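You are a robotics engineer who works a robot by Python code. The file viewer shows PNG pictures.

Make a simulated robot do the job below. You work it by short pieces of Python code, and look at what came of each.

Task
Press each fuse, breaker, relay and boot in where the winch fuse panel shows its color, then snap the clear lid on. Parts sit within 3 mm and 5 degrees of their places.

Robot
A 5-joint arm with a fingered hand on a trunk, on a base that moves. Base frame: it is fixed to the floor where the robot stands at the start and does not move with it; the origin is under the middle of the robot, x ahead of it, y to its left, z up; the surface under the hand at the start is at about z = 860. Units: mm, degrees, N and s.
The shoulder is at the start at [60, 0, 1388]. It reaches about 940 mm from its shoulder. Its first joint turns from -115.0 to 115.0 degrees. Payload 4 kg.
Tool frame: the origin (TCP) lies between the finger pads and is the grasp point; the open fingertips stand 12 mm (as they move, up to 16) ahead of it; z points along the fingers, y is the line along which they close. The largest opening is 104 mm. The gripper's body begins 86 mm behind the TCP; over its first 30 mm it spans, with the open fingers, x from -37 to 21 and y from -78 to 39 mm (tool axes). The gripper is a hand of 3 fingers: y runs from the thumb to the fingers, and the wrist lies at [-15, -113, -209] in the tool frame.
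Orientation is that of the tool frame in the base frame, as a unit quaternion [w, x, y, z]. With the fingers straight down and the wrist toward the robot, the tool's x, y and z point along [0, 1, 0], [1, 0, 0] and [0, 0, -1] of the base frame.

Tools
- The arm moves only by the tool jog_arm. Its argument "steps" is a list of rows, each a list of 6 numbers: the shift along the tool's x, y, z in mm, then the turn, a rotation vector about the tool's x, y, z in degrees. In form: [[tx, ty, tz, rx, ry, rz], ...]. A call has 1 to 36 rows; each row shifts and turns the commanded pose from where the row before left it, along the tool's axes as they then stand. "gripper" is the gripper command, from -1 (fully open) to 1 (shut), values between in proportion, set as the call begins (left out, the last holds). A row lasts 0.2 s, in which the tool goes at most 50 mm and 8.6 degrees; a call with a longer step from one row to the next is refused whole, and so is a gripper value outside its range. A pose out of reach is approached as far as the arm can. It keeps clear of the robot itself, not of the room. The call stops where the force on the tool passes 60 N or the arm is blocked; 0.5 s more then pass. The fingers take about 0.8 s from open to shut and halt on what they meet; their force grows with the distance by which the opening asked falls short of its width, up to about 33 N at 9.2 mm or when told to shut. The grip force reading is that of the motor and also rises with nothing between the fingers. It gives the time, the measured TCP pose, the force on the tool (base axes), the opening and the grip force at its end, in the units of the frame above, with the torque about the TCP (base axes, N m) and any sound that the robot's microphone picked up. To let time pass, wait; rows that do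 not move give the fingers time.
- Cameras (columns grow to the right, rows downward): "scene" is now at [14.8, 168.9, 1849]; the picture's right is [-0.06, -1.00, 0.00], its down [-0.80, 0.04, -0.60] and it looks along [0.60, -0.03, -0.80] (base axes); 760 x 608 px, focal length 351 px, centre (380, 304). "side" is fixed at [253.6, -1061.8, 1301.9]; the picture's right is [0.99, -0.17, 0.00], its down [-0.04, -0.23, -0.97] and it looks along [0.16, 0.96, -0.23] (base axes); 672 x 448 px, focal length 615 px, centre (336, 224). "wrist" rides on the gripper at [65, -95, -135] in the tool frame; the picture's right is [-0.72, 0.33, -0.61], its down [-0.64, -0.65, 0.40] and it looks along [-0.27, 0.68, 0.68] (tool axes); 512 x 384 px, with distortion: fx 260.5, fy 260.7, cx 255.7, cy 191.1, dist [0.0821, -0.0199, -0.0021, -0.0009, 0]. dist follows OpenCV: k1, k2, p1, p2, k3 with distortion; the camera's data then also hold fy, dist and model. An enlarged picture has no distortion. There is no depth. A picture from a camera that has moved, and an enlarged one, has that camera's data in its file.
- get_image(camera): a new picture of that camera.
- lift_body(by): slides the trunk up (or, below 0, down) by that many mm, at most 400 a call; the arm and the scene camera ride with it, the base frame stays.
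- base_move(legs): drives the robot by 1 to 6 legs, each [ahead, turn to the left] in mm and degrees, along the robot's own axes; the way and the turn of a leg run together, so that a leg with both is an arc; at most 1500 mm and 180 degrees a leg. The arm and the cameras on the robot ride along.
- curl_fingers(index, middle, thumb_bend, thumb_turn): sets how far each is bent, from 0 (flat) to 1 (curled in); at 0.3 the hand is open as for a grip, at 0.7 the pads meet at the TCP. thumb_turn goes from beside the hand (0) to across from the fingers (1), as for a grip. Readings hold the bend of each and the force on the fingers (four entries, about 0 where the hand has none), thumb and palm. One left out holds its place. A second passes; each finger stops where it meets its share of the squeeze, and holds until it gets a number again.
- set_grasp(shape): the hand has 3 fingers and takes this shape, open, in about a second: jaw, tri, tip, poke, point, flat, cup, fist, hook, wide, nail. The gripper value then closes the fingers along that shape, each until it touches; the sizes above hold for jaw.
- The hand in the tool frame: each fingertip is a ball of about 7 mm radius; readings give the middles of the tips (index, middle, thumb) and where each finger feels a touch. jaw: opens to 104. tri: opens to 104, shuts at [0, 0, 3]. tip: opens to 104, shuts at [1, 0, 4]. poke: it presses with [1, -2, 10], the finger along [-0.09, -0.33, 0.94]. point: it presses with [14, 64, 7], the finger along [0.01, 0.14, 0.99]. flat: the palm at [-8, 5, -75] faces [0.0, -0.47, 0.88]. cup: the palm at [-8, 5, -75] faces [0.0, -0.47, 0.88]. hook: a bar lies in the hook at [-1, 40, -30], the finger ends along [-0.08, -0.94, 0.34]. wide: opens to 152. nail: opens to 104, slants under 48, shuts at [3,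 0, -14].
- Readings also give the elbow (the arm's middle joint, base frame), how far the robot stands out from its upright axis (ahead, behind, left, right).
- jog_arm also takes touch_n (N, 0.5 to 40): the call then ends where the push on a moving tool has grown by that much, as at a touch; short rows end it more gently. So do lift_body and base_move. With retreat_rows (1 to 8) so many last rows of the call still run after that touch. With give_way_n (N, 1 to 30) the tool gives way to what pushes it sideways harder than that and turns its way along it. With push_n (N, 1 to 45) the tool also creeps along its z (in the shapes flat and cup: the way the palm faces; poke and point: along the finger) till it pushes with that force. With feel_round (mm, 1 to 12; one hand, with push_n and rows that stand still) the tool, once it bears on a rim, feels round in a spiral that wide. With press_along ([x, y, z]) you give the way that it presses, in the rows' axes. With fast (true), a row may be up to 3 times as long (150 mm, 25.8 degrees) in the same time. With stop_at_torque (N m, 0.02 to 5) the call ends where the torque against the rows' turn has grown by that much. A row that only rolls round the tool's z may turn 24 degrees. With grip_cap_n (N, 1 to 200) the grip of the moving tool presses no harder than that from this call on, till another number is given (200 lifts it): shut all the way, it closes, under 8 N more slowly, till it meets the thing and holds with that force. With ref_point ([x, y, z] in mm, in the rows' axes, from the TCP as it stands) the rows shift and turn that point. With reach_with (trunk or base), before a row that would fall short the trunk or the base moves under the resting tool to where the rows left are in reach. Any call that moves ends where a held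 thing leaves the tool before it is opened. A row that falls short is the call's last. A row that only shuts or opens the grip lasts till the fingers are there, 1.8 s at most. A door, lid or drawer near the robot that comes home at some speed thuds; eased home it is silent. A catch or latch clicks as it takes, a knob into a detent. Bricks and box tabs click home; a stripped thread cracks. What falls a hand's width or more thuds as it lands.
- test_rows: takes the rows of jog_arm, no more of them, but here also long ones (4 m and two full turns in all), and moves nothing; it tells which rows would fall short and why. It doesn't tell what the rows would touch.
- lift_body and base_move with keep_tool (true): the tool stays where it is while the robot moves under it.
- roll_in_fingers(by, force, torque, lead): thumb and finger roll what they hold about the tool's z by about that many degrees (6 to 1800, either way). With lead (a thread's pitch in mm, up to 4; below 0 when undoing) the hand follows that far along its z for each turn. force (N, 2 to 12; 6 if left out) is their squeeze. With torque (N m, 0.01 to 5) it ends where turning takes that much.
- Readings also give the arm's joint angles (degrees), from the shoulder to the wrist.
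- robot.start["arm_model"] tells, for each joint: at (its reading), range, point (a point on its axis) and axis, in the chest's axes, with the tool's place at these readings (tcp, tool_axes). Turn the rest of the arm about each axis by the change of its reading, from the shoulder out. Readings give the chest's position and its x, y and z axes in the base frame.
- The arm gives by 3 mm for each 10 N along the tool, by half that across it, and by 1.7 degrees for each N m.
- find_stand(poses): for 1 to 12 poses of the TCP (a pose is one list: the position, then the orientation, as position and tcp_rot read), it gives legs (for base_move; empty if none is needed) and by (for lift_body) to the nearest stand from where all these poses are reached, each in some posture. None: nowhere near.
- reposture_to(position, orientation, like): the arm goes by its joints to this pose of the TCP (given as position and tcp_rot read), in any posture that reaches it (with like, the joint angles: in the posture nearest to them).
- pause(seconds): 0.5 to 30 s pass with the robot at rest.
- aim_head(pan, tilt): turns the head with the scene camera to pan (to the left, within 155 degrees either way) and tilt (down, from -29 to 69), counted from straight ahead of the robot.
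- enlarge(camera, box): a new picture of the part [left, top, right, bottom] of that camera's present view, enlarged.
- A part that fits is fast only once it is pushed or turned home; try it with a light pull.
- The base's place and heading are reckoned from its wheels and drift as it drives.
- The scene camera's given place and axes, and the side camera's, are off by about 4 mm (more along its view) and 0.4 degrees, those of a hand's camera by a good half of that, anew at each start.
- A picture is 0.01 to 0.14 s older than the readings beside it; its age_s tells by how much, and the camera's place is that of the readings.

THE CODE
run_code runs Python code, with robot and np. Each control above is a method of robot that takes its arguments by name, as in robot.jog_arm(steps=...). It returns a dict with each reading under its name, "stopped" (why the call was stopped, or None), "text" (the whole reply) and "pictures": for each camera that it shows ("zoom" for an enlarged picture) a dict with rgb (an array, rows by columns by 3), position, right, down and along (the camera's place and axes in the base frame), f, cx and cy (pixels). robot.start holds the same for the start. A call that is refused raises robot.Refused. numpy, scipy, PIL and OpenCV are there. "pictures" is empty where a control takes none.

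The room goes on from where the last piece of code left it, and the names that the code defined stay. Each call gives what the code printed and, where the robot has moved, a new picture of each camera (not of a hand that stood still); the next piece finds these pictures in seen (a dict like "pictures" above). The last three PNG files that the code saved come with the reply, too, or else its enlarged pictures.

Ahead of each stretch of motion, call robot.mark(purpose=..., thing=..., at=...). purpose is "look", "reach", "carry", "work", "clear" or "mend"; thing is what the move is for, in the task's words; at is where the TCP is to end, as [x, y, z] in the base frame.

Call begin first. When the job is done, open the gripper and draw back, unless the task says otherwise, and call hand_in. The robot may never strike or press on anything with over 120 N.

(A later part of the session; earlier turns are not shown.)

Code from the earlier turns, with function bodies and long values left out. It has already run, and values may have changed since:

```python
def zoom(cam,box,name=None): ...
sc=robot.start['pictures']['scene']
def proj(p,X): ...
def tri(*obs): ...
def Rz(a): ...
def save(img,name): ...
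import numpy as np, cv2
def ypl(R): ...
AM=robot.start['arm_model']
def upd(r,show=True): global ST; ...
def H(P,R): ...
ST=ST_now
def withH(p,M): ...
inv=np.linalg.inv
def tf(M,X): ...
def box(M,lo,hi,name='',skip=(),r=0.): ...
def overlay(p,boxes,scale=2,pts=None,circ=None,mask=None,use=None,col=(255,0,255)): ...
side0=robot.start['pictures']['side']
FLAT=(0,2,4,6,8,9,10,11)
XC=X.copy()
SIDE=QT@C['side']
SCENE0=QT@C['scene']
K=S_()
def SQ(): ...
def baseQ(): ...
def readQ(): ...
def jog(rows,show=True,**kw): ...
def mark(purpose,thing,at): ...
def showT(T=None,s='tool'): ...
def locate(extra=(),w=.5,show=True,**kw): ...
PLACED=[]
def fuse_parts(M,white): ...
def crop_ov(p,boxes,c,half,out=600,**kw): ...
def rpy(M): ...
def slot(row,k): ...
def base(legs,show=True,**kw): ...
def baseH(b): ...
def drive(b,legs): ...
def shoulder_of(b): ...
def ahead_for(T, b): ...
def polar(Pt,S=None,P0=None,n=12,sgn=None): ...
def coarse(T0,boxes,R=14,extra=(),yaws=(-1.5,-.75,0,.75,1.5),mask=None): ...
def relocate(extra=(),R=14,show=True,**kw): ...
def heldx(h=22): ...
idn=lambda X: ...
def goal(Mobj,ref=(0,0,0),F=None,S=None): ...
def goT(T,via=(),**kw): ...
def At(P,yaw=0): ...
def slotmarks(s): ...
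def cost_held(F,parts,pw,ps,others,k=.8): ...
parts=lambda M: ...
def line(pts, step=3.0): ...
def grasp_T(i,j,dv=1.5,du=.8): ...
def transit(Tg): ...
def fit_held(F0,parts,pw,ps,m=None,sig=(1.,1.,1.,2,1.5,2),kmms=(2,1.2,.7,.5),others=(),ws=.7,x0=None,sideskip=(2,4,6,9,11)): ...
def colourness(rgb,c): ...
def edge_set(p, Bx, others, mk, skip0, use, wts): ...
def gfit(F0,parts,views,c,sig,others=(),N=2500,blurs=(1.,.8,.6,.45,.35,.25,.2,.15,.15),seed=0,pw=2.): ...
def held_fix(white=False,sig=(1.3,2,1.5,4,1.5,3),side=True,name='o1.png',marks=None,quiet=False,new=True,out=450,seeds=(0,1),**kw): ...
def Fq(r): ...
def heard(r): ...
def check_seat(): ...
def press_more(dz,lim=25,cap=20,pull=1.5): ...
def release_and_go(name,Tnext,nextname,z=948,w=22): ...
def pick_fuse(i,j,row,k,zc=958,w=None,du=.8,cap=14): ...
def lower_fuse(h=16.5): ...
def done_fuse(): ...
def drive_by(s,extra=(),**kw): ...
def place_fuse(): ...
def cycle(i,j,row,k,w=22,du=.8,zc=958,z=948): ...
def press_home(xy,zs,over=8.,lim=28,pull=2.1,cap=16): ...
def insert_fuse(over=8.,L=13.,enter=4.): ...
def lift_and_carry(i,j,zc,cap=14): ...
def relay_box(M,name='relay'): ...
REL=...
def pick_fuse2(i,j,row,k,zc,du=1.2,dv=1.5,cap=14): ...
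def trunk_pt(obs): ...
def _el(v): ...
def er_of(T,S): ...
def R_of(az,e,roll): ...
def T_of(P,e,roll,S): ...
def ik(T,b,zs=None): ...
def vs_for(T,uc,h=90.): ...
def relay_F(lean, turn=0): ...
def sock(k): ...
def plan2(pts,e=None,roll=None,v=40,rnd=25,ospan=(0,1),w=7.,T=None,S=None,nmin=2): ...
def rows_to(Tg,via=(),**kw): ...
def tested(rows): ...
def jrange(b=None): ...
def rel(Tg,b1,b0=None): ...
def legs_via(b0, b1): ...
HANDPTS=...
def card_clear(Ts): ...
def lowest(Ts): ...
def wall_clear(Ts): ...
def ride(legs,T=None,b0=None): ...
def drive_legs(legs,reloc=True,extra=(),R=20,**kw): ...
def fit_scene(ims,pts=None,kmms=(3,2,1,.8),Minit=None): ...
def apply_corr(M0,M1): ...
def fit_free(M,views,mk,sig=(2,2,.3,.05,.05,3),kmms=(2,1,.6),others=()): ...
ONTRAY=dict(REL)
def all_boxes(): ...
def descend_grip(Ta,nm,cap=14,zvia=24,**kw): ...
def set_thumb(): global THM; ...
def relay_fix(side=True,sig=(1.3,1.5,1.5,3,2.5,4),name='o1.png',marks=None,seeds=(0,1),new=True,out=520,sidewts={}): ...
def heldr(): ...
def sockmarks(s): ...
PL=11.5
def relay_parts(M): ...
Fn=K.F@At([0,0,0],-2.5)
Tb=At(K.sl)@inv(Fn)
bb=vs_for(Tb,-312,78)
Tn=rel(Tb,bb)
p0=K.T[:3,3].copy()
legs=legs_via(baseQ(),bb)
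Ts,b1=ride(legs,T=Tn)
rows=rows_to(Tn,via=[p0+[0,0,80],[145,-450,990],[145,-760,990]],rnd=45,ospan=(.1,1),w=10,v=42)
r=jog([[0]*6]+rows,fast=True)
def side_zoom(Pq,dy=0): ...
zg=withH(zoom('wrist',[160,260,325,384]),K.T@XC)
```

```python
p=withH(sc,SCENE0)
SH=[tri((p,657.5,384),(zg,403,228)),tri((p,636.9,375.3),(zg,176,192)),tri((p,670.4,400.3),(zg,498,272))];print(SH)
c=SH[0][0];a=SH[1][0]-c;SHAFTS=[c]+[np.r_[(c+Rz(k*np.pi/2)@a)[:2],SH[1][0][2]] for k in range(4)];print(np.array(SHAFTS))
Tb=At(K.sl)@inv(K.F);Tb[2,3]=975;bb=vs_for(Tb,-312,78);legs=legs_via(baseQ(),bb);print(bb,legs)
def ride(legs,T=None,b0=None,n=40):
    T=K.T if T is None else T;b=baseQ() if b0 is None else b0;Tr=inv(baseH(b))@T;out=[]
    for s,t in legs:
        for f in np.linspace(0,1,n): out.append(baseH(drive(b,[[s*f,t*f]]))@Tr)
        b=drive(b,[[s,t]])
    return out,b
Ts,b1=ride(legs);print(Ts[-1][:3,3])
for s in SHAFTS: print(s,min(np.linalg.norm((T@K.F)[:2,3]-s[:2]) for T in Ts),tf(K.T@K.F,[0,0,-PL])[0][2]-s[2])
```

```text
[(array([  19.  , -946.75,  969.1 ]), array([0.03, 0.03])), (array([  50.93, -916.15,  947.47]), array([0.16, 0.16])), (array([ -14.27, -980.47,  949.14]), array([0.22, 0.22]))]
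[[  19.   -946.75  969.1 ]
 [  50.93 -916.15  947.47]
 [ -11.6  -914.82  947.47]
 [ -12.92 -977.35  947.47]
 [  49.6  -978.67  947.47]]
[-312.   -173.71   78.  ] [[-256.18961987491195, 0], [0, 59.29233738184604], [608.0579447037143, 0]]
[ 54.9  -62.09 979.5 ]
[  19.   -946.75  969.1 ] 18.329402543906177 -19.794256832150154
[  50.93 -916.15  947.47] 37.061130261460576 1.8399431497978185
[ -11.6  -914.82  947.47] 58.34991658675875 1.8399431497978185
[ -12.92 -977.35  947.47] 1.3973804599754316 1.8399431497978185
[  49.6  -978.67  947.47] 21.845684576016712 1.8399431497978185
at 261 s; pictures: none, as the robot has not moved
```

```python
import inspect
import types
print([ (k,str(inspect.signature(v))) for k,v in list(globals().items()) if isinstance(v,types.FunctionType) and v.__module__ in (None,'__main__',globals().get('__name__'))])
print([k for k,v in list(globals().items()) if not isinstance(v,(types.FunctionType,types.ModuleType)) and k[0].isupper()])
print(ST['text'])
for c in ['scene','side','wrist']:
    p=robot.get_image(camera=c)['pictures'][c];save(p['rgb'],f'v_{c}.png')
```

```text
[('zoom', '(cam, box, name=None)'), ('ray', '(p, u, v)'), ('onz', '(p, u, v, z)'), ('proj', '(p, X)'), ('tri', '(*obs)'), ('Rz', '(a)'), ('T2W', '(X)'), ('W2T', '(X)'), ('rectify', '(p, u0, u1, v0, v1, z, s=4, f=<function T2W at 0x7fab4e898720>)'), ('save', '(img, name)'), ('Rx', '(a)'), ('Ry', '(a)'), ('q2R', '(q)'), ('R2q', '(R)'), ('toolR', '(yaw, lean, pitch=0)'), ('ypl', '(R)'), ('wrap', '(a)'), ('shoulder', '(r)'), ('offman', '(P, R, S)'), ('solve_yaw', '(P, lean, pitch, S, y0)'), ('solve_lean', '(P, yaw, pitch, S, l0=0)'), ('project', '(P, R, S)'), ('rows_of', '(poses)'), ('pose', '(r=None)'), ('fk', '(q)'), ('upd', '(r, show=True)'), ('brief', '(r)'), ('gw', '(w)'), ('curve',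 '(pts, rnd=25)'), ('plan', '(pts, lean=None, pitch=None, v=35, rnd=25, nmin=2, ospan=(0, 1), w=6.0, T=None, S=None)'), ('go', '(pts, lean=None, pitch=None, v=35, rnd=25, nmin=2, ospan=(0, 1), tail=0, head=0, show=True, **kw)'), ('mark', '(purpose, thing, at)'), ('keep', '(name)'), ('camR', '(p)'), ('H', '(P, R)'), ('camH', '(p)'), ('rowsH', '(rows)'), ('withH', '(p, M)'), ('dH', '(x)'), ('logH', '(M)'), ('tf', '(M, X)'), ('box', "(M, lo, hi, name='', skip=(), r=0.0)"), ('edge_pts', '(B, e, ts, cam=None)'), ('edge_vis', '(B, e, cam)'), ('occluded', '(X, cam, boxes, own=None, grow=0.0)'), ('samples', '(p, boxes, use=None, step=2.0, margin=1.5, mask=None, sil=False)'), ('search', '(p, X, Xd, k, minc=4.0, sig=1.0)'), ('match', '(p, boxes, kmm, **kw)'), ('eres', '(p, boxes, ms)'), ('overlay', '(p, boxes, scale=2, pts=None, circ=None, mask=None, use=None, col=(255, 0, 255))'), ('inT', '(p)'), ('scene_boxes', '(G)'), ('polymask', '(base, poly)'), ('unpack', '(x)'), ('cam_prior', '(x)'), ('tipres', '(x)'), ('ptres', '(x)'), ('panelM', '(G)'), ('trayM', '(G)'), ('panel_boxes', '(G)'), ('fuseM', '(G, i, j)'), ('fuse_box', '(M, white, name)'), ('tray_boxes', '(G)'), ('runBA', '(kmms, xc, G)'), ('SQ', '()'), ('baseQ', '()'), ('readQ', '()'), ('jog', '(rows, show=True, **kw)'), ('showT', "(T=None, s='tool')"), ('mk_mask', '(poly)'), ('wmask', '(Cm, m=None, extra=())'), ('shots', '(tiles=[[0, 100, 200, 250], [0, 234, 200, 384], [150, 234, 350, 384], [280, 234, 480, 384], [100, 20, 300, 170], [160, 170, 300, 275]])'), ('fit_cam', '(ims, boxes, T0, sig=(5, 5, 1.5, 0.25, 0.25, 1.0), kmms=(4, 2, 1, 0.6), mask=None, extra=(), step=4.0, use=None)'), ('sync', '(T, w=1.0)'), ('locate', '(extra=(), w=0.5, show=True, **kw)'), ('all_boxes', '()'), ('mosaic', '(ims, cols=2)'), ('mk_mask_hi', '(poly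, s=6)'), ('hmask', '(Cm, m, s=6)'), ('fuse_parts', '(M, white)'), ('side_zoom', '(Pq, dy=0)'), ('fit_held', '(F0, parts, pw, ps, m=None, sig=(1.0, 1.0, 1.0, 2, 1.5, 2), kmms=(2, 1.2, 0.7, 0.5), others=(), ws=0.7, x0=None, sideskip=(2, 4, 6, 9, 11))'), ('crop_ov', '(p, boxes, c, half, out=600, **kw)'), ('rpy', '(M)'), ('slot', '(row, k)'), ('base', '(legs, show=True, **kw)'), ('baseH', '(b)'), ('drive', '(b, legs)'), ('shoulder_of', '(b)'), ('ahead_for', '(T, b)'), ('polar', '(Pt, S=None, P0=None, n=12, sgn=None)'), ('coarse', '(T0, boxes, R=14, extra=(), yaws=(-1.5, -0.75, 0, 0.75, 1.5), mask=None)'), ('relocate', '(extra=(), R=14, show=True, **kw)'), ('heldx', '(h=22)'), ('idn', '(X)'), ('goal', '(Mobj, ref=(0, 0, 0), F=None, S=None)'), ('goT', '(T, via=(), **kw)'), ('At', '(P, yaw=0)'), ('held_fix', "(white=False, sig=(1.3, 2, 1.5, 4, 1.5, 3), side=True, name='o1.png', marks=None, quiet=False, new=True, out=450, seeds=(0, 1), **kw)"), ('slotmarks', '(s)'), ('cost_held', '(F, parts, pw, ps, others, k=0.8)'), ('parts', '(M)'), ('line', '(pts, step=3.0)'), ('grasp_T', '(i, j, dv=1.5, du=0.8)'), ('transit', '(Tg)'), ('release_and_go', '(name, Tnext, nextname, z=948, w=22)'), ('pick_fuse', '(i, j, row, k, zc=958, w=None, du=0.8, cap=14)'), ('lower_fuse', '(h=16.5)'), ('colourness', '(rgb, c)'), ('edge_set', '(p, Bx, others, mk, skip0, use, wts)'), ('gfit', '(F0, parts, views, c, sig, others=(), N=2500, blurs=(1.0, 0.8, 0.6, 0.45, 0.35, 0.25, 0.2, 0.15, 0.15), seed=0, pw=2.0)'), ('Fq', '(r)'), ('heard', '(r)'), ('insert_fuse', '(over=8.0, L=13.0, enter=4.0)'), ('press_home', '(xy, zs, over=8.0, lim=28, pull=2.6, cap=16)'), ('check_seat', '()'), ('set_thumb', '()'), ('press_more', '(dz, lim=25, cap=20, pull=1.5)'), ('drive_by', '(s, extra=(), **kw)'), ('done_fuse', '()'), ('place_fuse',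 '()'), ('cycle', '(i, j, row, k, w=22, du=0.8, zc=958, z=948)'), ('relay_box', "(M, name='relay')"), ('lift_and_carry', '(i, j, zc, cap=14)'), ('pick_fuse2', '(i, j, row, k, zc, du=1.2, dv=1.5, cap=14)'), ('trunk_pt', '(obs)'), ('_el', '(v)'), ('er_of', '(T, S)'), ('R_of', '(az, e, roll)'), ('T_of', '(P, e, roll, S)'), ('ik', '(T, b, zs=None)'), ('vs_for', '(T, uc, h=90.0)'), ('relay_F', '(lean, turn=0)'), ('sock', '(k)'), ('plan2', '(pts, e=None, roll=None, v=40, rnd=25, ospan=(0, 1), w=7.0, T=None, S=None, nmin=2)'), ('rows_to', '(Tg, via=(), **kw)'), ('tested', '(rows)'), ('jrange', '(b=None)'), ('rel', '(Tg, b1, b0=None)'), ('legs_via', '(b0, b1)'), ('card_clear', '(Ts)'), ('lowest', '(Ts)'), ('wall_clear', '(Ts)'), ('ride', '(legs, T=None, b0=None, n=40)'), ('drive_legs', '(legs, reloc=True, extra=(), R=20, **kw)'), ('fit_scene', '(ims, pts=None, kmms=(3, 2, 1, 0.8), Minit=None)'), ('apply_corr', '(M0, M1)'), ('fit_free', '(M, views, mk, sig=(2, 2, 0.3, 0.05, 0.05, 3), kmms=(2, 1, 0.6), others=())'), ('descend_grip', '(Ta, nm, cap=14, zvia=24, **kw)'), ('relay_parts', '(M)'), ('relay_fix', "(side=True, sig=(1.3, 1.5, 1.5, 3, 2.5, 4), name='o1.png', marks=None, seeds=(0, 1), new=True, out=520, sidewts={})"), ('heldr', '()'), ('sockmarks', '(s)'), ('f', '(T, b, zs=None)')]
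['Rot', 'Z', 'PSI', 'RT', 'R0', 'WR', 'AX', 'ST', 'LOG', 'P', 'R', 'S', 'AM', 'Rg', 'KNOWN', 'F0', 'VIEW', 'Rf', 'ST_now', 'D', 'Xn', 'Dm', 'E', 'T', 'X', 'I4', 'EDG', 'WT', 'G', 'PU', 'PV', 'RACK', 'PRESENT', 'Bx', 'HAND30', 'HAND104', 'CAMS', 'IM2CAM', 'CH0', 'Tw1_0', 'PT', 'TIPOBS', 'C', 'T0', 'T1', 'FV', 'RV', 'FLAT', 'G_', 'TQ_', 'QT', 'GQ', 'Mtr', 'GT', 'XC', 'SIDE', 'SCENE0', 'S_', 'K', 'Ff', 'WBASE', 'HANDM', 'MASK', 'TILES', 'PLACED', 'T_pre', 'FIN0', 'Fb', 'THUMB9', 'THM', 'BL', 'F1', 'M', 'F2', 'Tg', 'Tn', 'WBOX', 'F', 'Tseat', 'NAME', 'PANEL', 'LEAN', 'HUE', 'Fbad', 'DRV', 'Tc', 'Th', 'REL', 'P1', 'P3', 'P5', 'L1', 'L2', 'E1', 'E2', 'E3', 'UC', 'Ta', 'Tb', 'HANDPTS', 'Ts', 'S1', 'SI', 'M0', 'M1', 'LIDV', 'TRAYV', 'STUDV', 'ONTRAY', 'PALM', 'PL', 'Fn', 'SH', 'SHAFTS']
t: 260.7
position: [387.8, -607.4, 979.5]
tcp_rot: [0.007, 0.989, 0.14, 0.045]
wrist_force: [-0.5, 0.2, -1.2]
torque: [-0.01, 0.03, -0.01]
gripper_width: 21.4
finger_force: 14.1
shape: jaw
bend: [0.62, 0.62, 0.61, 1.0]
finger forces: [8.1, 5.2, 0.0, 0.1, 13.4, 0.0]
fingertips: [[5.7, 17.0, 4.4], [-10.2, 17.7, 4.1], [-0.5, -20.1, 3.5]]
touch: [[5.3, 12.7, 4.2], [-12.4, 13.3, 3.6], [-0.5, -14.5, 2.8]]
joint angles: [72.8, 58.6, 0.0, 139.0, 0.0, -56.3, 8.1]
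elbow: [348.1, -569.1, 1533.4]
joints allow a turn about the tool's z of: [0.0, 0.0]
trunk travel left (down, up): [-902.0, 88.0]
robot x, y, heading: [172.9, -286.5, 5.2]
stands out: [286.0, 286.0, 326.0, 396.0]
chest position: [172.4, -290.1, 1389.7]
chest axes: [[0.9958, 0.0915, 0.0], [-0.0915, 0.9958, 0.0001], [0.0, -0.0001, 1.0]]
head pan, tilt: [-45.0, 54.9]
at 261 s; pictures: v_scene.png, v_side.png, v_wrist.png
```

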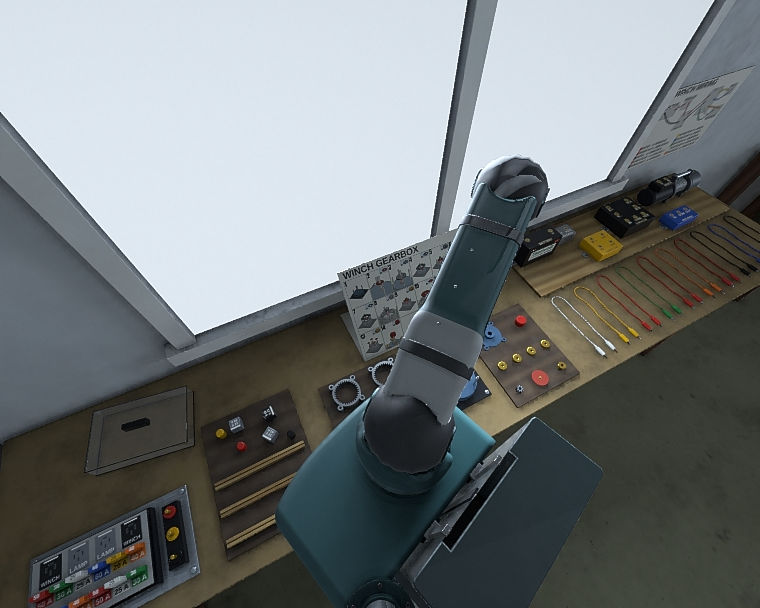

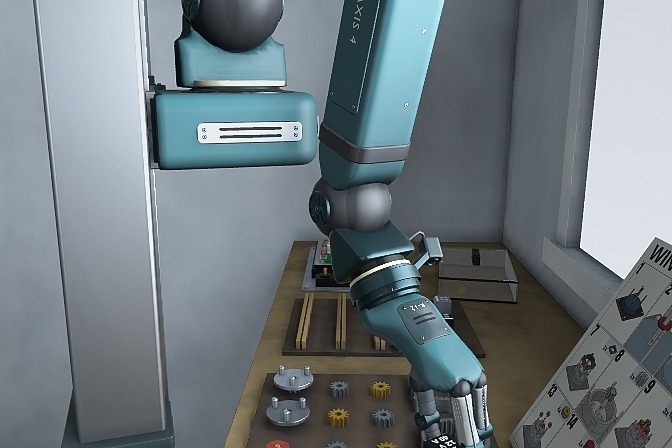

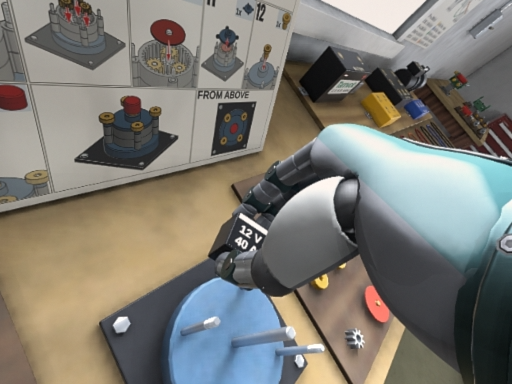

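```python
print('bb',bb,'baseQ',baseQ());legs=legs_via(baseQ(),bb);print(legs)
Tu=K.T.copy();Tu[2,3]+=55
Ts,b1=ride(legs,Tu)
for T in Ts[::8]+[Ts[-1]]: print(np.round(T[:3,3]),np.round(rpy(T@K.F),1))
print('card',card_clear(Ts),'lowest',lowest(Ts),'wall',wall_clear(Ts),b1)
print(K.sl, (At(K.sl)@inv(K.F))[:3,3], ik(At(K.sl)@inv(K.F),bb))
```

```text
bb [-312.   -173.71   78.  ] baseQ [-195.77 -686.31   18.71]
[[-256.18961987491195, 0], [0, 59.29233738184604], [608.0579447037143, 0]]
[  88. -945. 1034.] [  0.1  -0.5 -57.1]
[  38. -962. 1034.] [  0.1  -0.5 -57.1]
[ -12. -978. 1034.] [  0.1  -0.5 -57.1]
[ -62. -995. 1034.] [  0.1  -0.5 -57.1]
[ -112. -1012.  1034.] [  0.1  -0.5 -57.1]
[ -155. -1027.  1034.] [  0.1  -0.5 -57.1]
[-107. -961. 1034.] [  0.1  -0.5 -44.9]
[ -74. -887. 1034.] [  0.2  -0.4 -32.7]
[ -57. -808. 1034.] [  0.2  -0.4 -20.6]
[ -57. -727. 1034.] [ 0.3 -0.4 -8.4]
[ -72. -657. 1034.] [ 0.3 -0.4  2.2]
[ -46. -535. 1034.] [ 0.3 -0.4  2.2]
[ -20. -413. 1034.] [ 0.3 -0.4  2.2]
[   6. -291. 1034.] [ 0.3 -0.4  2.2]
[  32. -169. 1034.] [ 0.3 -0.4  2.2]
[  55.  -62. 1034.] [ 0.3 -0.4  2.2]
card 155.38677287965234 lowest 1017.7759555708919 wall 222.03435587483364 [-312.   -173.71   78.  ]
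[ 50.2  -81.   895.81] [ 52.6  -79.6  914.48] [ 75.42  71.56 130.86 -60.82   7.53 356.76   0.  ]
at 261 s; pictures: none, as the robot has not moved
```

```python
Tend=Ts[-1];mark('carry','black relay',Tend[:3,3])
r=upd(robot.lift_body(by=55));K.T=readQ();showT()
assert K.T[2,3]>1028
drive_legs(legs,extra=heldr(),R=26)
print(ST['finger forces'],ST['fingertips'])
```

```text
t 261.9 read [  87.71 -944.11 1033.8 ] [-60.49   4.9   -1.39] F [ 1.19 -0.23  0.6 ] w 21.4 ff 14.1 stop None ['touch: [[6.4, 11.9, 3.2], [-11.9, 12.4, 3.7], [-1.0, -14.7, 2.4]]']
tool [  87.71 -944.11 1033.8 ] [-60.49   4.9   -1.39]
base [-306.13 -163.23   77.73] None [] []
tool [  63.18  -54.39 1035.7 ] [-1.48  4.98 -1.23]
coarse (8.75, np.float64(-5.0), np.float64(-0.5), 0)
fix [ 0.57 -0.46 -0.51  0.01 -0.07  0.36] (1060, 0.109, 0.8)
tool [  58.75  -55.35 1035.19] [-1.12  5.   -1.3 ]
base [-309.87 -166.5    78.09]
[8.1, 5.4, 0.0, 0.0, 13.5, 0.1] [[5.7, 17.0, 4.4], [-10.2, 17.7, 4.1], [-0.5, -20.1, 3.5]]
at 270 s; pictures: scene, wrist, side, 904_zoom.png, 905_zoom.png, 906_zoom.png
```

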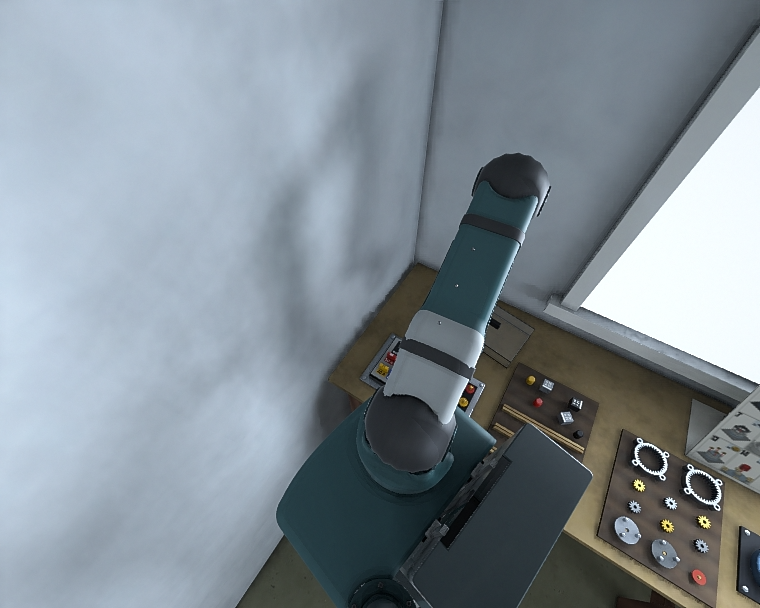

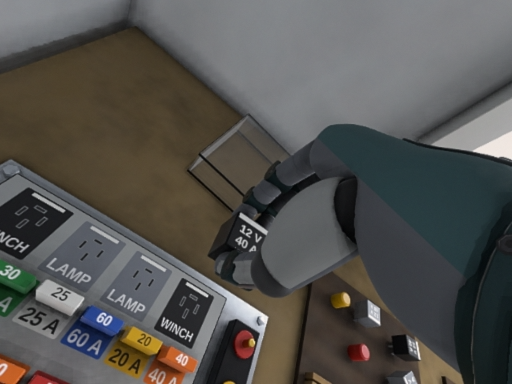

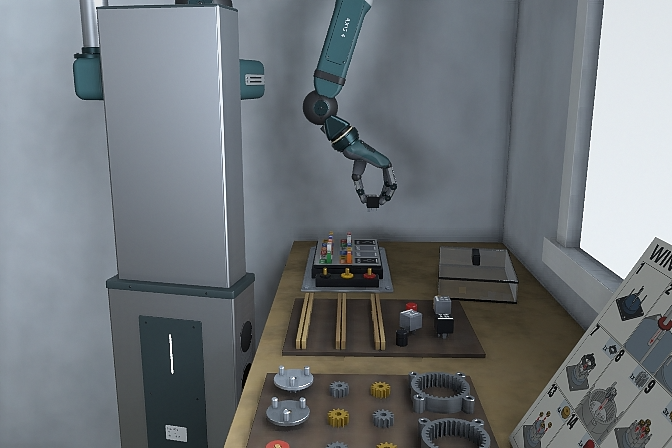

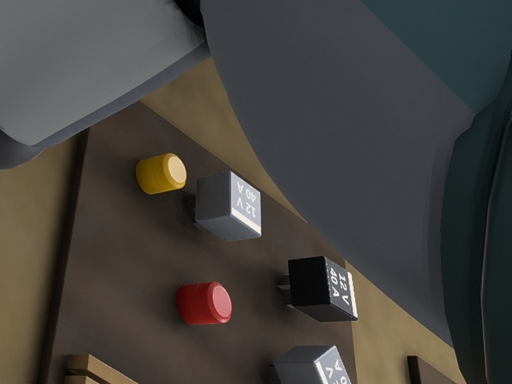

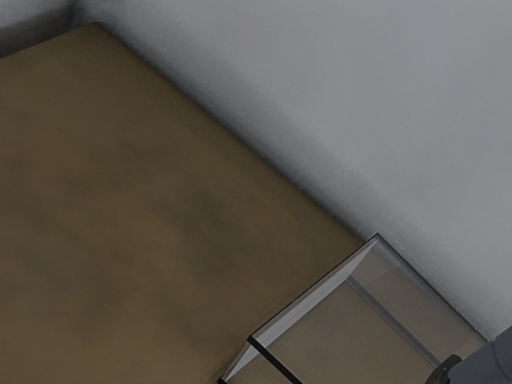

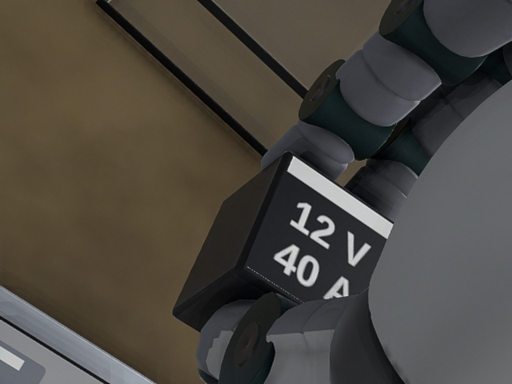

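```python
M=relay_fix(side=True,sig=(1,1,1,2,2,2.5))
print('F ypl',ypl(inv(K.F)[:3,:3]),inv(K.F)[:3,3])
Tg=goal(At(K.sl+[0,0,16]),(0,0,-PL));print('planned rpy',rpy(Tg@K.F),'ahead',ahead_for(At(K.sl)@inv(K.F),baseQ()),Tg[:3,3],ik(Tg,baseQ()))
```

```text
held [ 0.11  0.34  0.08 -0.21  0.21 -0.29] [0.72 0.44] 282 base [  56.49  -56.46 1016.6 ] tip [  56.48  -56.44 1005.1 ] rpy [0.11 0.06 2.03] 2nd [ 0.    0.   -0.   -0.01  0.01 -0.01]
F ypl (np.float64(-3.1442146878858495), np.float64(4.891472611582902), np.float64(-1.363235488692175)) [ 2.28  1.06 18.6 ]
planned rpy [-0.81 -0.01 -0.58] ahead -11.294744115188434 [ 52.49 -79.53 930.39] [ 76.56  78.39 125.61 -62.6    6.55 383.85  -0.  ]
at 270 s; pictures: o1.png
```

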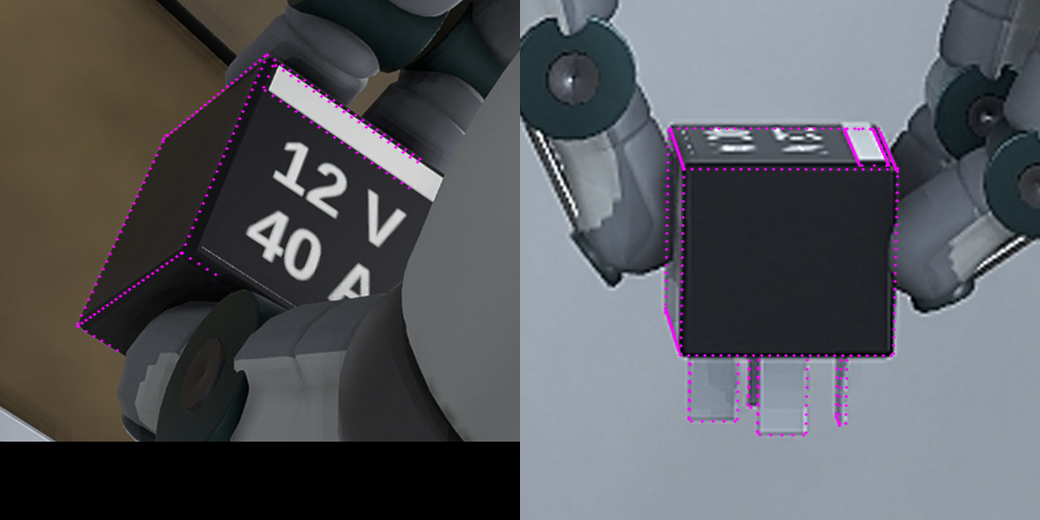

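```python
def lower_relay(h=16.,via=20,side=True):
    Tg=goal(At(K.sl+[0,0,h]),(0,0,-PL));print('planned rpy',rpy(Tg@K.F))
    mark('carry',K.nm,Tg[:3,3])
    goT(Tg,via=[Tg[:3,3]+[0,0,min(via,K.T[2,3]-Tg[2,3]-2)]],v=16,rnd=10,ospan=(0,.7))
    locate(heldr(),kmms=(2.5,1.2,.6));return relay_fix(side=side,marks=sockmarks(K.sl),sig=(.7,.8,.8,1.5,1,1.5))
mark('carry',K.nm,Tg[:3,3])
r=upd(robot.lift_body(by=-55));K.T=readQ();showT()
locate(heldr(),kmms=(2.5,1.2,.6))
M=lower_relay()
```

```text
t 271.3 read [ 58.46 -55.42 980.8 ] [-1.12  4.98 -1.23] F [ 0.53 -0.49  0.2 ] w 21.2 ff 14.1 stop None ['touch: [[5.9, 13.1, 4.4], [-10.6, 13.6, 3.5], [1.0, -15.3, 3.3]]']
tool [ 58.46 -55.42 980.8 ] [-1.12  4.98 -1.23]
fix [ 0.38  0.49  0.06 -0.01 -0.09  0.01] (893, 0.097, 0.78)
tool [ 58.84 -54.93 980.86] [-1.11  4.97 -1.32]
planned rpy [-0.77 -0.01 -0.55]
t 273.1 read [ 51.44 -81.15 930.8 ] [-3.72  4.05 -1.26] F [-0.78  0.22  0.6 ] w 21.2 ff 14.0 stop None ['touch: [[5.4, 13.5, 4.5], [-11.6, 12.9, 4.4], [1.2, -15.0, 3.1]]']
fix [-0.25 -1.1  -0.5  -0.03  0.16 -0.16] (697, 0.101, 0.86)
tool [ 52.24 -80.66 929.9 ] [-3.87  4.02 -1.27]
held [ 0.15  0.13 -0.17 -0.22  0.14 -1.08] [0.63 0.47] 247 base [ 50.01 -81.91 911.15] tip [ 49.95 -82.12 899.65] rpy [-1.08  0.28 -1.82] 2nd [ 0.   -0.    0.    0.02 -0.01 -0.01]
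at 273 s; pictures: scene, wrist, side, o1.png
```

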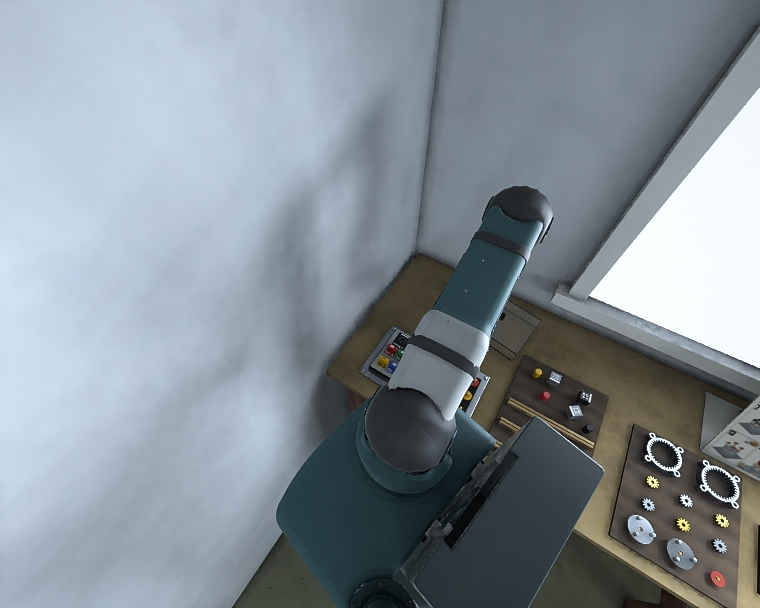

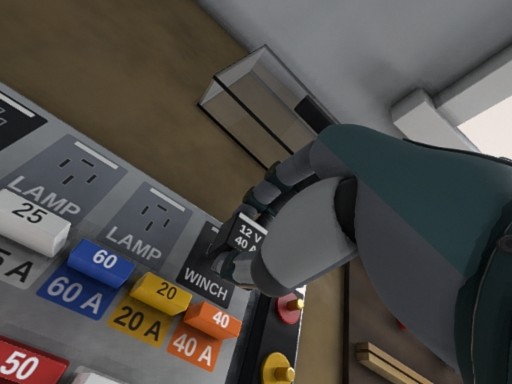

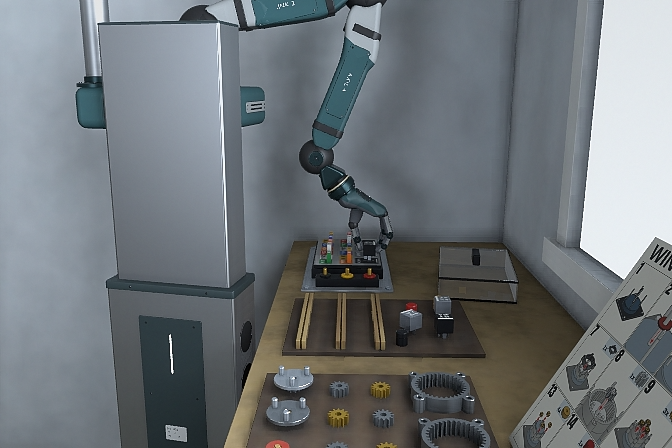

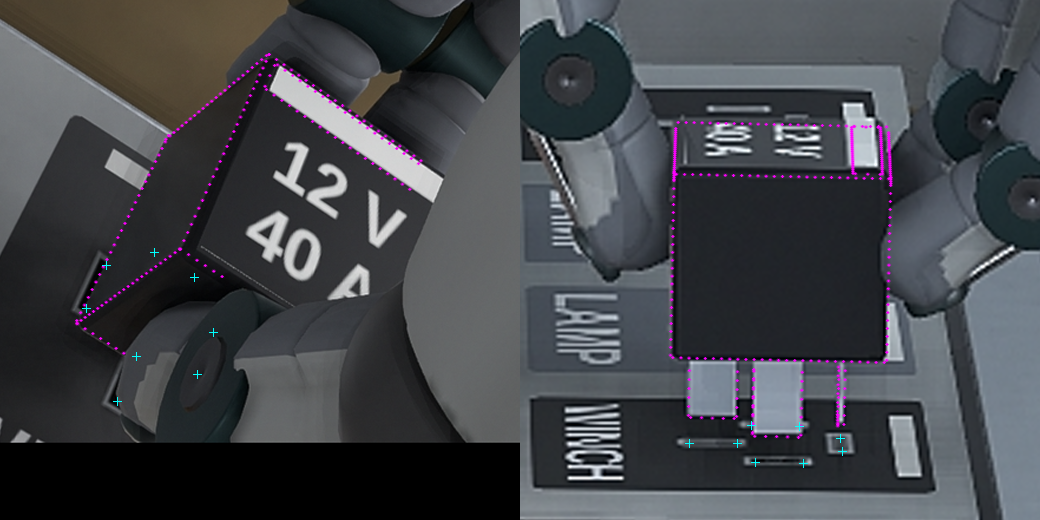

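```python
ok=insert_fuse(over=8.,L=PL,enter=4.);print(ok,ST['finger forces'],ST['fingertips'])
locate(heldr(),kmms=(2.5,1.2,.6));M=relay_fix(sig=(.7,.8,1.5,1.5,1,1.5));print('seat error',M[:3,3]-K.sl)
```

```text
t 274.4 read [ 51.8  -79.06 923.9 ] [-3.89  4.14 -1.33] F [-0.05  0.61  3.8 ] w 21.2 ff 14.2 stop None ['touch: [[6.6, 13.0, 3.7], [-11.4, 13.0, 4.3], [1.6, -15.5, 2.5]]']
t 276.4 read [ 52.29 -79.35 913.1 ] [-3.81  4.1  -1.58] F [-1.68 -1.54 18.9 ] w 22.4 ff 16.1 stop None ['mean force: [-1.48, -1.54, 18.95]', 'touch: [[5.5, 12.0, 4.8], [-10.8, 12.6, 2.8], [1.0, -15.9, 3.0]]', 'heard: snap']
!! reading differs from reckoning by 6.548832933074575
t 277.5 read [ 52.57 -80.11 915.6 ] [-3.8   4.12 -1.17] F [ 0.23 -3.03 -9.6 ] w 20.2 ff 15.7 stop None ['mean force: [-0.08, -3.04, -9.73]', 'touch: [[6.3, 13.6, 3.9], [-11.2, 13.6, 3.9], [0.8, -14.7, 3.4]]']
!! reading differs from reckoning by 10.600240739659297
pressed [-1.07 -1.85 18.95] pulled [ 0.64 -2.97 -9.73] []
True [9.2, 5.3, 0.0, 0.0, 13.7, 0.0] [[5.7, 17.8, 3.6], [-10.3, 17.5, 3.8], [-0.4, -19.0, 3.0]]
fix [-0.28  0.68 -0.41  0.02 -0.06  0.07] (649, 0.091, 0.86)
tool [ 52.3  -79.42 915.19] [-3.73  4.14 -1.23]
held [-0.15 -0.18  0.23 -0.79 -1.16  0.37] [0.52 0.37] 201 base [ 50.24 -81.05 896.68] tip [ 50.4  -81.41 885.19] rpy [-1.78 -0.83 -1.29] 2nd [ 0.02  0.02 -0.01  0.01  0.09 -0.1 ]
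seat error [ 0.04 -0.05  0.87]
at 278 s; pictures: scene, wrist, side, o1.png
```

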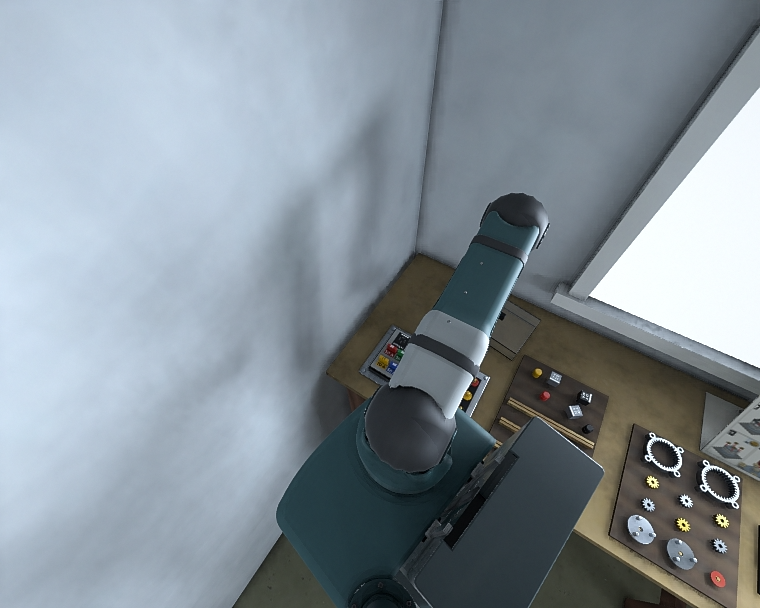

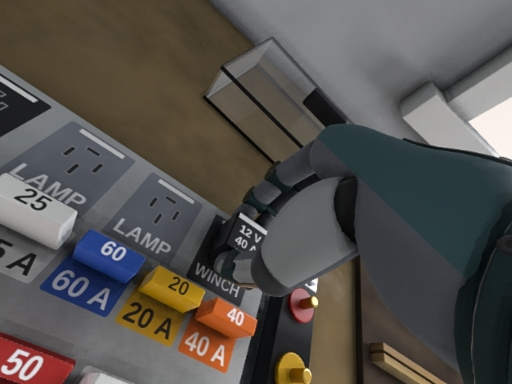

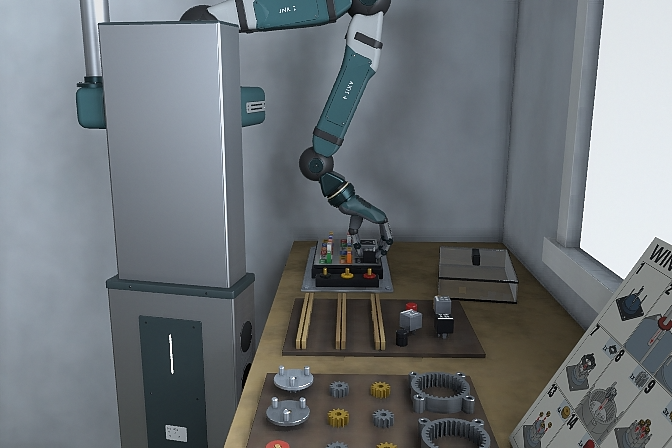

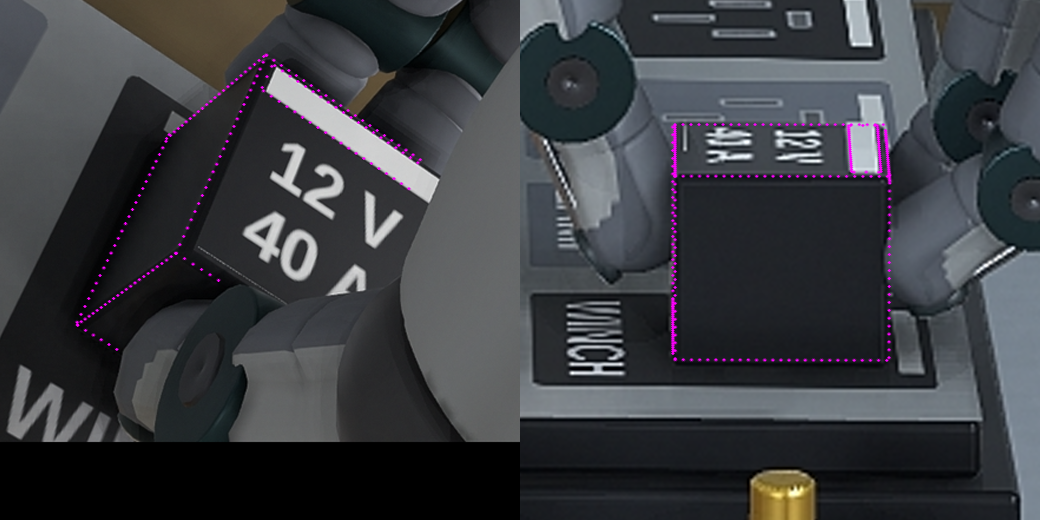

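```python
PLACED.append(relay_box(At(K.sl),'placed'))
print(REL.keys() if isinstance(REL,dict) else REL, type(ONTRAY), ONTRAY.keys() if isinstance(ONTRAY,dict) else len(ONTRAY))
for k,v in ONTRAY.items(): print(k,type(v), (v[:3,3],rpy(v)) if isinstance(v,np.ndarray) else v)
print([ (B['name']) for B in all_boxes()])
import dis
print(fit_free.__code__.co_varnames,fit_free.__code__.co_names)
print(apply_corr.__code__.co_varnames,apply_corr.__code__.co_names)
zs=[zoom('scene',[500,340,626,441]),zoom('scene',[350,315,500,435])]
print(zs[0].keys())
```

```text
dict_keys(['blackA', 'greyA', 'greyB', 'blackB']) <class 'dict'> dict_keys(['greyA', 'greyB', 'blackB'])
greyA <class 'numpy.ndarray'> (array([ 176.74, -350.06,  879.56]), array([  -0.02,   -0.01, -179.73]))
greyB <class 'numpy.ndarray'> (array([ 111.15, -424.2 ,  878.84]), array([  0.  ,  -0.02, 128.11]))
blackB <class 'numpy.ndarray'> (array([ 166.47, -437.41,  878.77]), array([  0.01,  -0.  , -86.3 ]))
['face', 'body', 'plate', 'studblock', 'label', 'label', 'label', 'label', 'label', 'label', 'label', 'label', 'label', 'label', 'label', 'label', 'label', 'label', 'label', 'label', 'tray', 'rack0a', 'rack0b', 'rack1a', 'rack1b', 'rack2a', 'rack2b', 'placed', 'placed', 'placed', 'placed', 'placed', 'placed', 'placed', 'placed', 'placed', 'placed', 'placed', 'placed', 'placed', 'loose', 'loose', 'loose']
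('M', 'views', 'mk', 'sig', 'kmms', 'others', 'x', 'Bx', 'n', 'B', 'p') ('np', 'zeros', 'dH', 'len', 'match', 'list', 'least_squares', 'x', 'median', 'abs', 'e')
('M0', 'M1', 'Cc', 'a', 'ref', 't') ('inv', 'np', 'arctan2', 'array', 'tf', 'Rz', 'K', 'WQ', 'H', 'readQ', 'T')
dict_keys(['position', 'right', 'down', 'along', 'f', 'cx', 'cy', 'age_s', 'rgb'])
at 278 s; pictures: 939_zoom.png, 940_zoom.png
```

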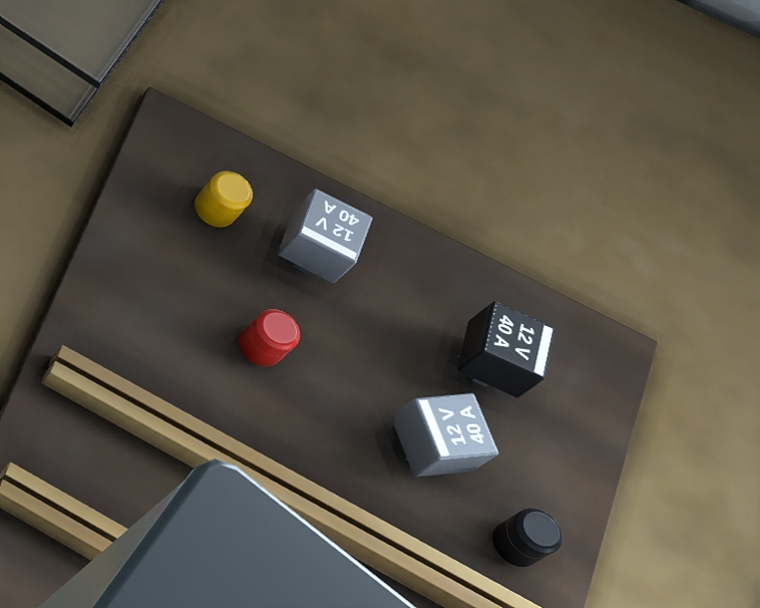

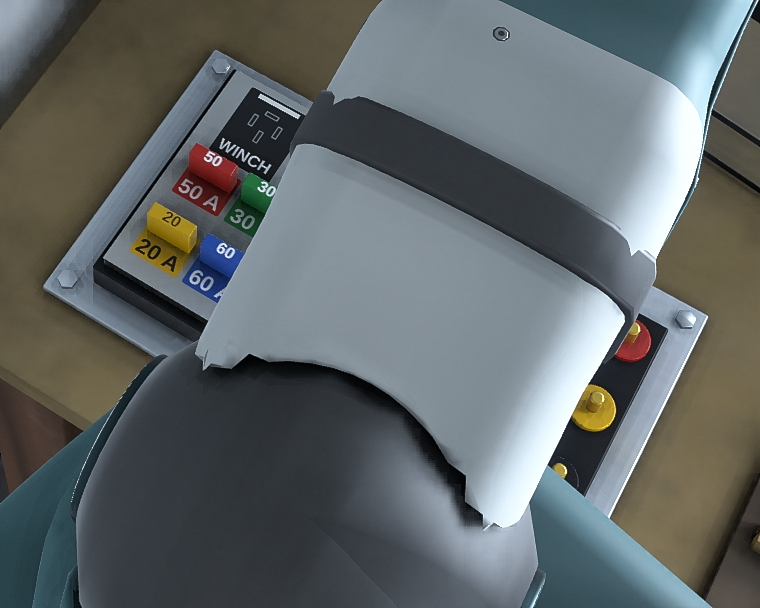

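```python
vs,M0,M1,x=fit_scene(zs)
ps=withH(side_zoom(np.array([140,-400,890.])),SIDE)
for k in list(ONTRAY):
    oth=[relay_box(v,'loose') for kk,v in ONTRAY.items() if kk!=k]
    res=fit_free(ONTRAY[k],[vs[0],ps],lambda M:[relay_box(M,'held')],others=oth)
    print(k,res[0][:3,3],rpy(res[0]),res[1:])
save(overlay(vs[0],all_boxes(),scale=1),'o1.png');save(overlay(ps,all_boxes(),scale=1),'o2.png')
```

```text
scene fix [-0.19  4.54  0.01 -0.16 -0.01 -0.16] 1022 0.131930602212036
greyA [ 176.64 -350.2   879.58] [  -0.03   -0.   -179.22] (array([ 0.1 ,  0.15,  0.02, -0.  , -0.01,  0.51]), np.float64(0.18047820560279385))
greyB [ 111.13 -424.33  878.8 ] [  0.    -0.03 128.1 ] (array([-0.09,  0.1 , -0.04, -0.01, -0.  , -0.  ]), np.float64(0.12641794743942592))
blackB [ 166.62 -437.36  878.68] [  0.01  -0.01 -87.41] (array([-0.04,  0.16, -0.09,  0.  , -0.01, -1.12]), np.float64(0.13836492475811468))
at 278 s; pictures: o1.png, o2.png
```

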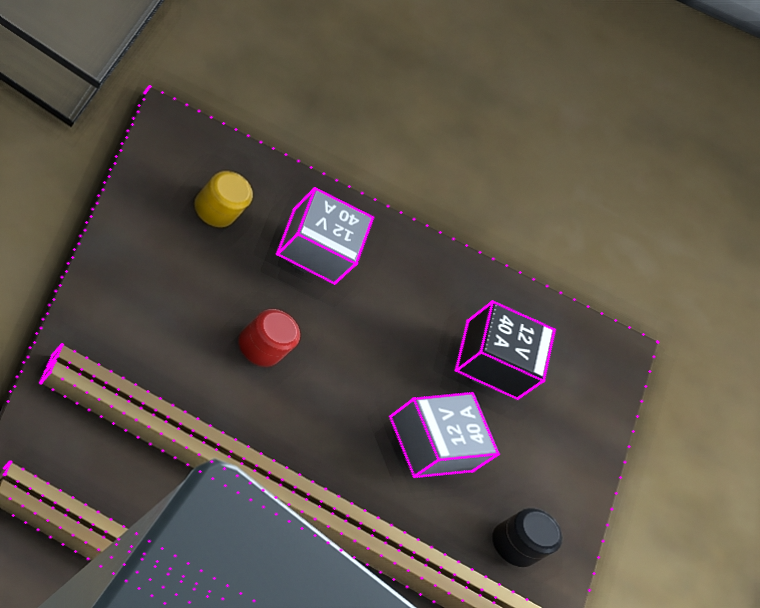

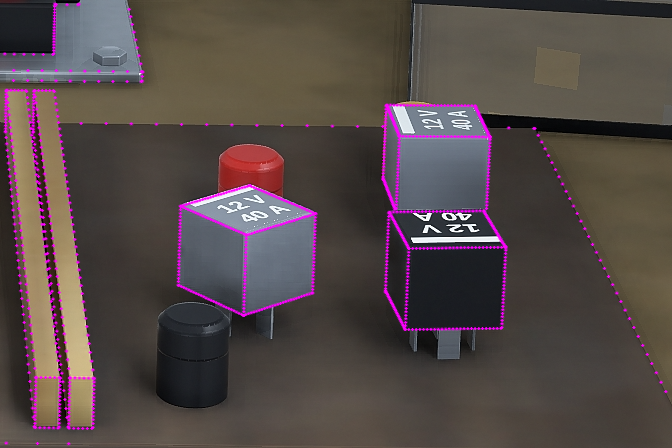

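```python
b=baseQ();print(b,SQ())
for lean in [12,15,18,19,20,21,22,24,27]:
    F=relay_F(lean);Ta=ONTRAY['greyB']@inv(F);Tb=At(sock(2))@inv(F)
    sa,sb=ahead_for(Ta,b),ahead_for(Tb,b)
    print(lean,'pick',round(sa),np.round(ik(Ta,drive(b,[[sa,0]])),1),'place',round(sb),np.round(ik(Tb,drive(b,[[sb,0]])),1))
print(AM['range'],AM['at'])
```

```text
[-308.7  -165.66   78.05] [-296.27 -106.96 1387.61]
12 pick 14 [ 114.5  107.7   12.3   98.6 -160.6  706.9    0. ] place -45 [ 62.6  70.7 128.3 -57.7  19.5 370.    0. ]
15 pick -18 [ 111.   108.3   12.3   98.9 -156.   699.9    0. ] place -75 [ 59.1  70.9 126.3 -56.7  24.  380.3   0. ]
18 pick -47 [ 107.7  104.7   20.3   95.6 -151.7  696.2    0. ] place -106 [ 55.7  71.2 124.  -55.8  28.4 391.9  -0. ]
19 pick -56 [ 106.6  104.2   21.6   95.2 -150.2  695.7    0. ] place -116 [ 54.7  71.3 123.2 -55.5  29.8 396.    0. ]
20 pick -65 [ 105.5  104.    22.2   95.2 -148.9  695.4   -0. ] place -126 [ 53.6  71.4 122.3 -55.1  31.2 400.3   0. ]
21 pick -73 [ 104.5  104.1   22.2   95.4 -147.5  695.4    0. ] place -136 [ 52.6  71.6 121.4 -54.8  32.5 404.8   0. ]
22 pick -81 [ 103.5  104.5   21.8   96.  -146.1  695.6    0. ] place -147 [ 51.6  71.8 120.5 -54.5  33.9 409.4   0. ]
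24 pick -97 [ 101.6  106.2   19.    98.  -143.5  696.8    0. ] place -167 [ 49.7  72.2 118.6 -53.9  36.5 419.    0. ]
27 pick -118 [  98.9  110.    12.3  102.4 -139.8  700.     0. ] place -198 [ 47.   73.  115.4 -53.   40.3 434.3   0. ]
[[-112.0, 112.0], [-18.0, 155.0], [0.0, 0.0], [2.0, 147.0], [0.0, 0.0], [-115.0, 115.0], [-172.0, 172.0]] [-0.74, 68.71, 0.0, 145.56, 0.0, -71.26, 0.61]
at 278 s; pictures: none, as the robot has not moved
```

```python
BOOT={'yellow':np.array([178,-305,867.5]),'red':np.array([121.2,-346,867.5]),'black':np.array([92.4,-471.8,867.5])}
def obstacles(skip=()):
    o=[(k,relay_box(v)) for k,v in ONTRAY.items() if k not in skip]
    o+=[(k,box(At(v),[-10,-10,0],[10,10,23])) for k,v in BOOT.items() if k not in skip]
    o+=[(B['name'],B) for B in all_boxes() if B['name'] not in('label','loose')]
    if 'lid' not in skip: o+=[('lid',box(At([283.7,-122.9,860],-8.7),[-80,-122,0],[80,122,44])),('fin',box(At([283.7,-122.9,860],-8.7),[-8,-31,44],[8,31,68]))]
    return o
def hand_pts(w=40):
    P=HANDPTS[:-1].copy();d=(w-40)/2
    P[[0,1,3,4],1]+=d;P[[5,6],1]+=d*.6;P[[2,9],1]-=d;P[10,1]-=d*.5
    pairs=[(0,3),(1,4),(3,5),(4,6),(5,7),(6,8),(2,9),(9,10)]
    return np.r_[P,[P[a]*(1-t)+P[b]*t for a,b in pairs for t in(.33,.67)]]
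def clear(Ts,w=40,skip=(),held=None,n=4):
    P=hand_pts(w);res={}
    if held is not None: P=np.r_[P,held]
    for k,B in obstacles(skip):
        Mi=inv(B['M']);m=1e9
        for T in Ts:
            X=tf(Mi@T,P[:,:3]);d=np.linalg.norm(np.maximum(np.maximum(B['lo']-X,X-B['hi']),0),axis=1)-P[:,3];m=min(m,d.min())
        key=k if k!='placed' else 'placed%s'%np.round(B['M'][:2,3]).astype(int).tolist();res[key]=round(float(m),1)
    return sorted(res.items(),key=lambda x:x[1])[:n]
lean=18;F=relay_F(lean);Ta=ONTRAY['greyB']@inv(F);showT(Ta)
up=lambda T,z:H(T[:3,3]+[0,0,z],T[:3,:3])
print(clear([up(Ta,z) for z in range(0,40,3)],40,skip=('greyB',)))
print(clear([up(Ta,z) for z in range(0,40,3)],44,skip=('greyB',)))
DZ=85;Th=up(Ta,DZ+22);Tn,s,b1=transit(Th);print(s,b1,ik(Th,b1),ik(Ta,b1,1388-DZ))
p0=K.T[:3,3].copy()
rows=rows_to(Tn,via=[[p0[0],p0[1],990]],v=45,w=8.4,rnd=40,ospan=(.12,1));print(len(rows));print(jrange());print(clear(K.poses,40));print(lowest(K.poses[4:]))
print(tested(rows))
for T in K.poses[:8]: showT(T)
```

```text
tool [ 110.23 -423.91  898.34] [128.11  17.99  -0.01]
[('blackB', 8.0), ('tray', 15.1), ('black', 16.7), ('rack2b', 18.3)]
[('blackB', 7.0), ('tray', 15.1), ('black', 17.0), ('rack2b', 17.5)]
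-46.97590263387273 [-318.43 -211.61   78.05] [ 107.65   80.4    51.21   88.97 -151.65  658.12    0.  ] [ 107.65   84.03   47.74   88.81 -151.65  664.86    0.  ]
22
[[  76.63   48.94   51.21  -61.43 -151.65  313.26   -0.  ]
 [ 107.65   80.4   139.01   88.97    6.52  658.12    0.  ]]
[('placed[4, -90]', -0.5), ('placed[50, -81]', -0.3), ('face', 2.8), ('placed[4, -54]', 3.0)]
965.3722366345913
every row is in reach
tool [ 52.3  -79.42 915.19] [-3.79  4.05 -1.23]
tool [ 52.3  -79.42 929.55] [-3.79  4.05 -1.23]
tool [ 52.36 -79.7  958.27] [-3.83  4.05 -1.23]
tool [ 54.23 -87.96 979.78] [ 1.52 -0.55  2.32]
tool [  58.21 -105.5   990.1 ] [ 6.32 -4.78  6.85]
tool [  62.31 -123.63  992.27] [11.32 -7.97 11.78]
tool [  66.06 -140.13  993.12] [16.78 -9.99 16.8 ]
tool [  69.54 -155.5   993.91] [ 22.81 -10.82  21.74]
at 278 s; pictures: scene, wrist, side
```

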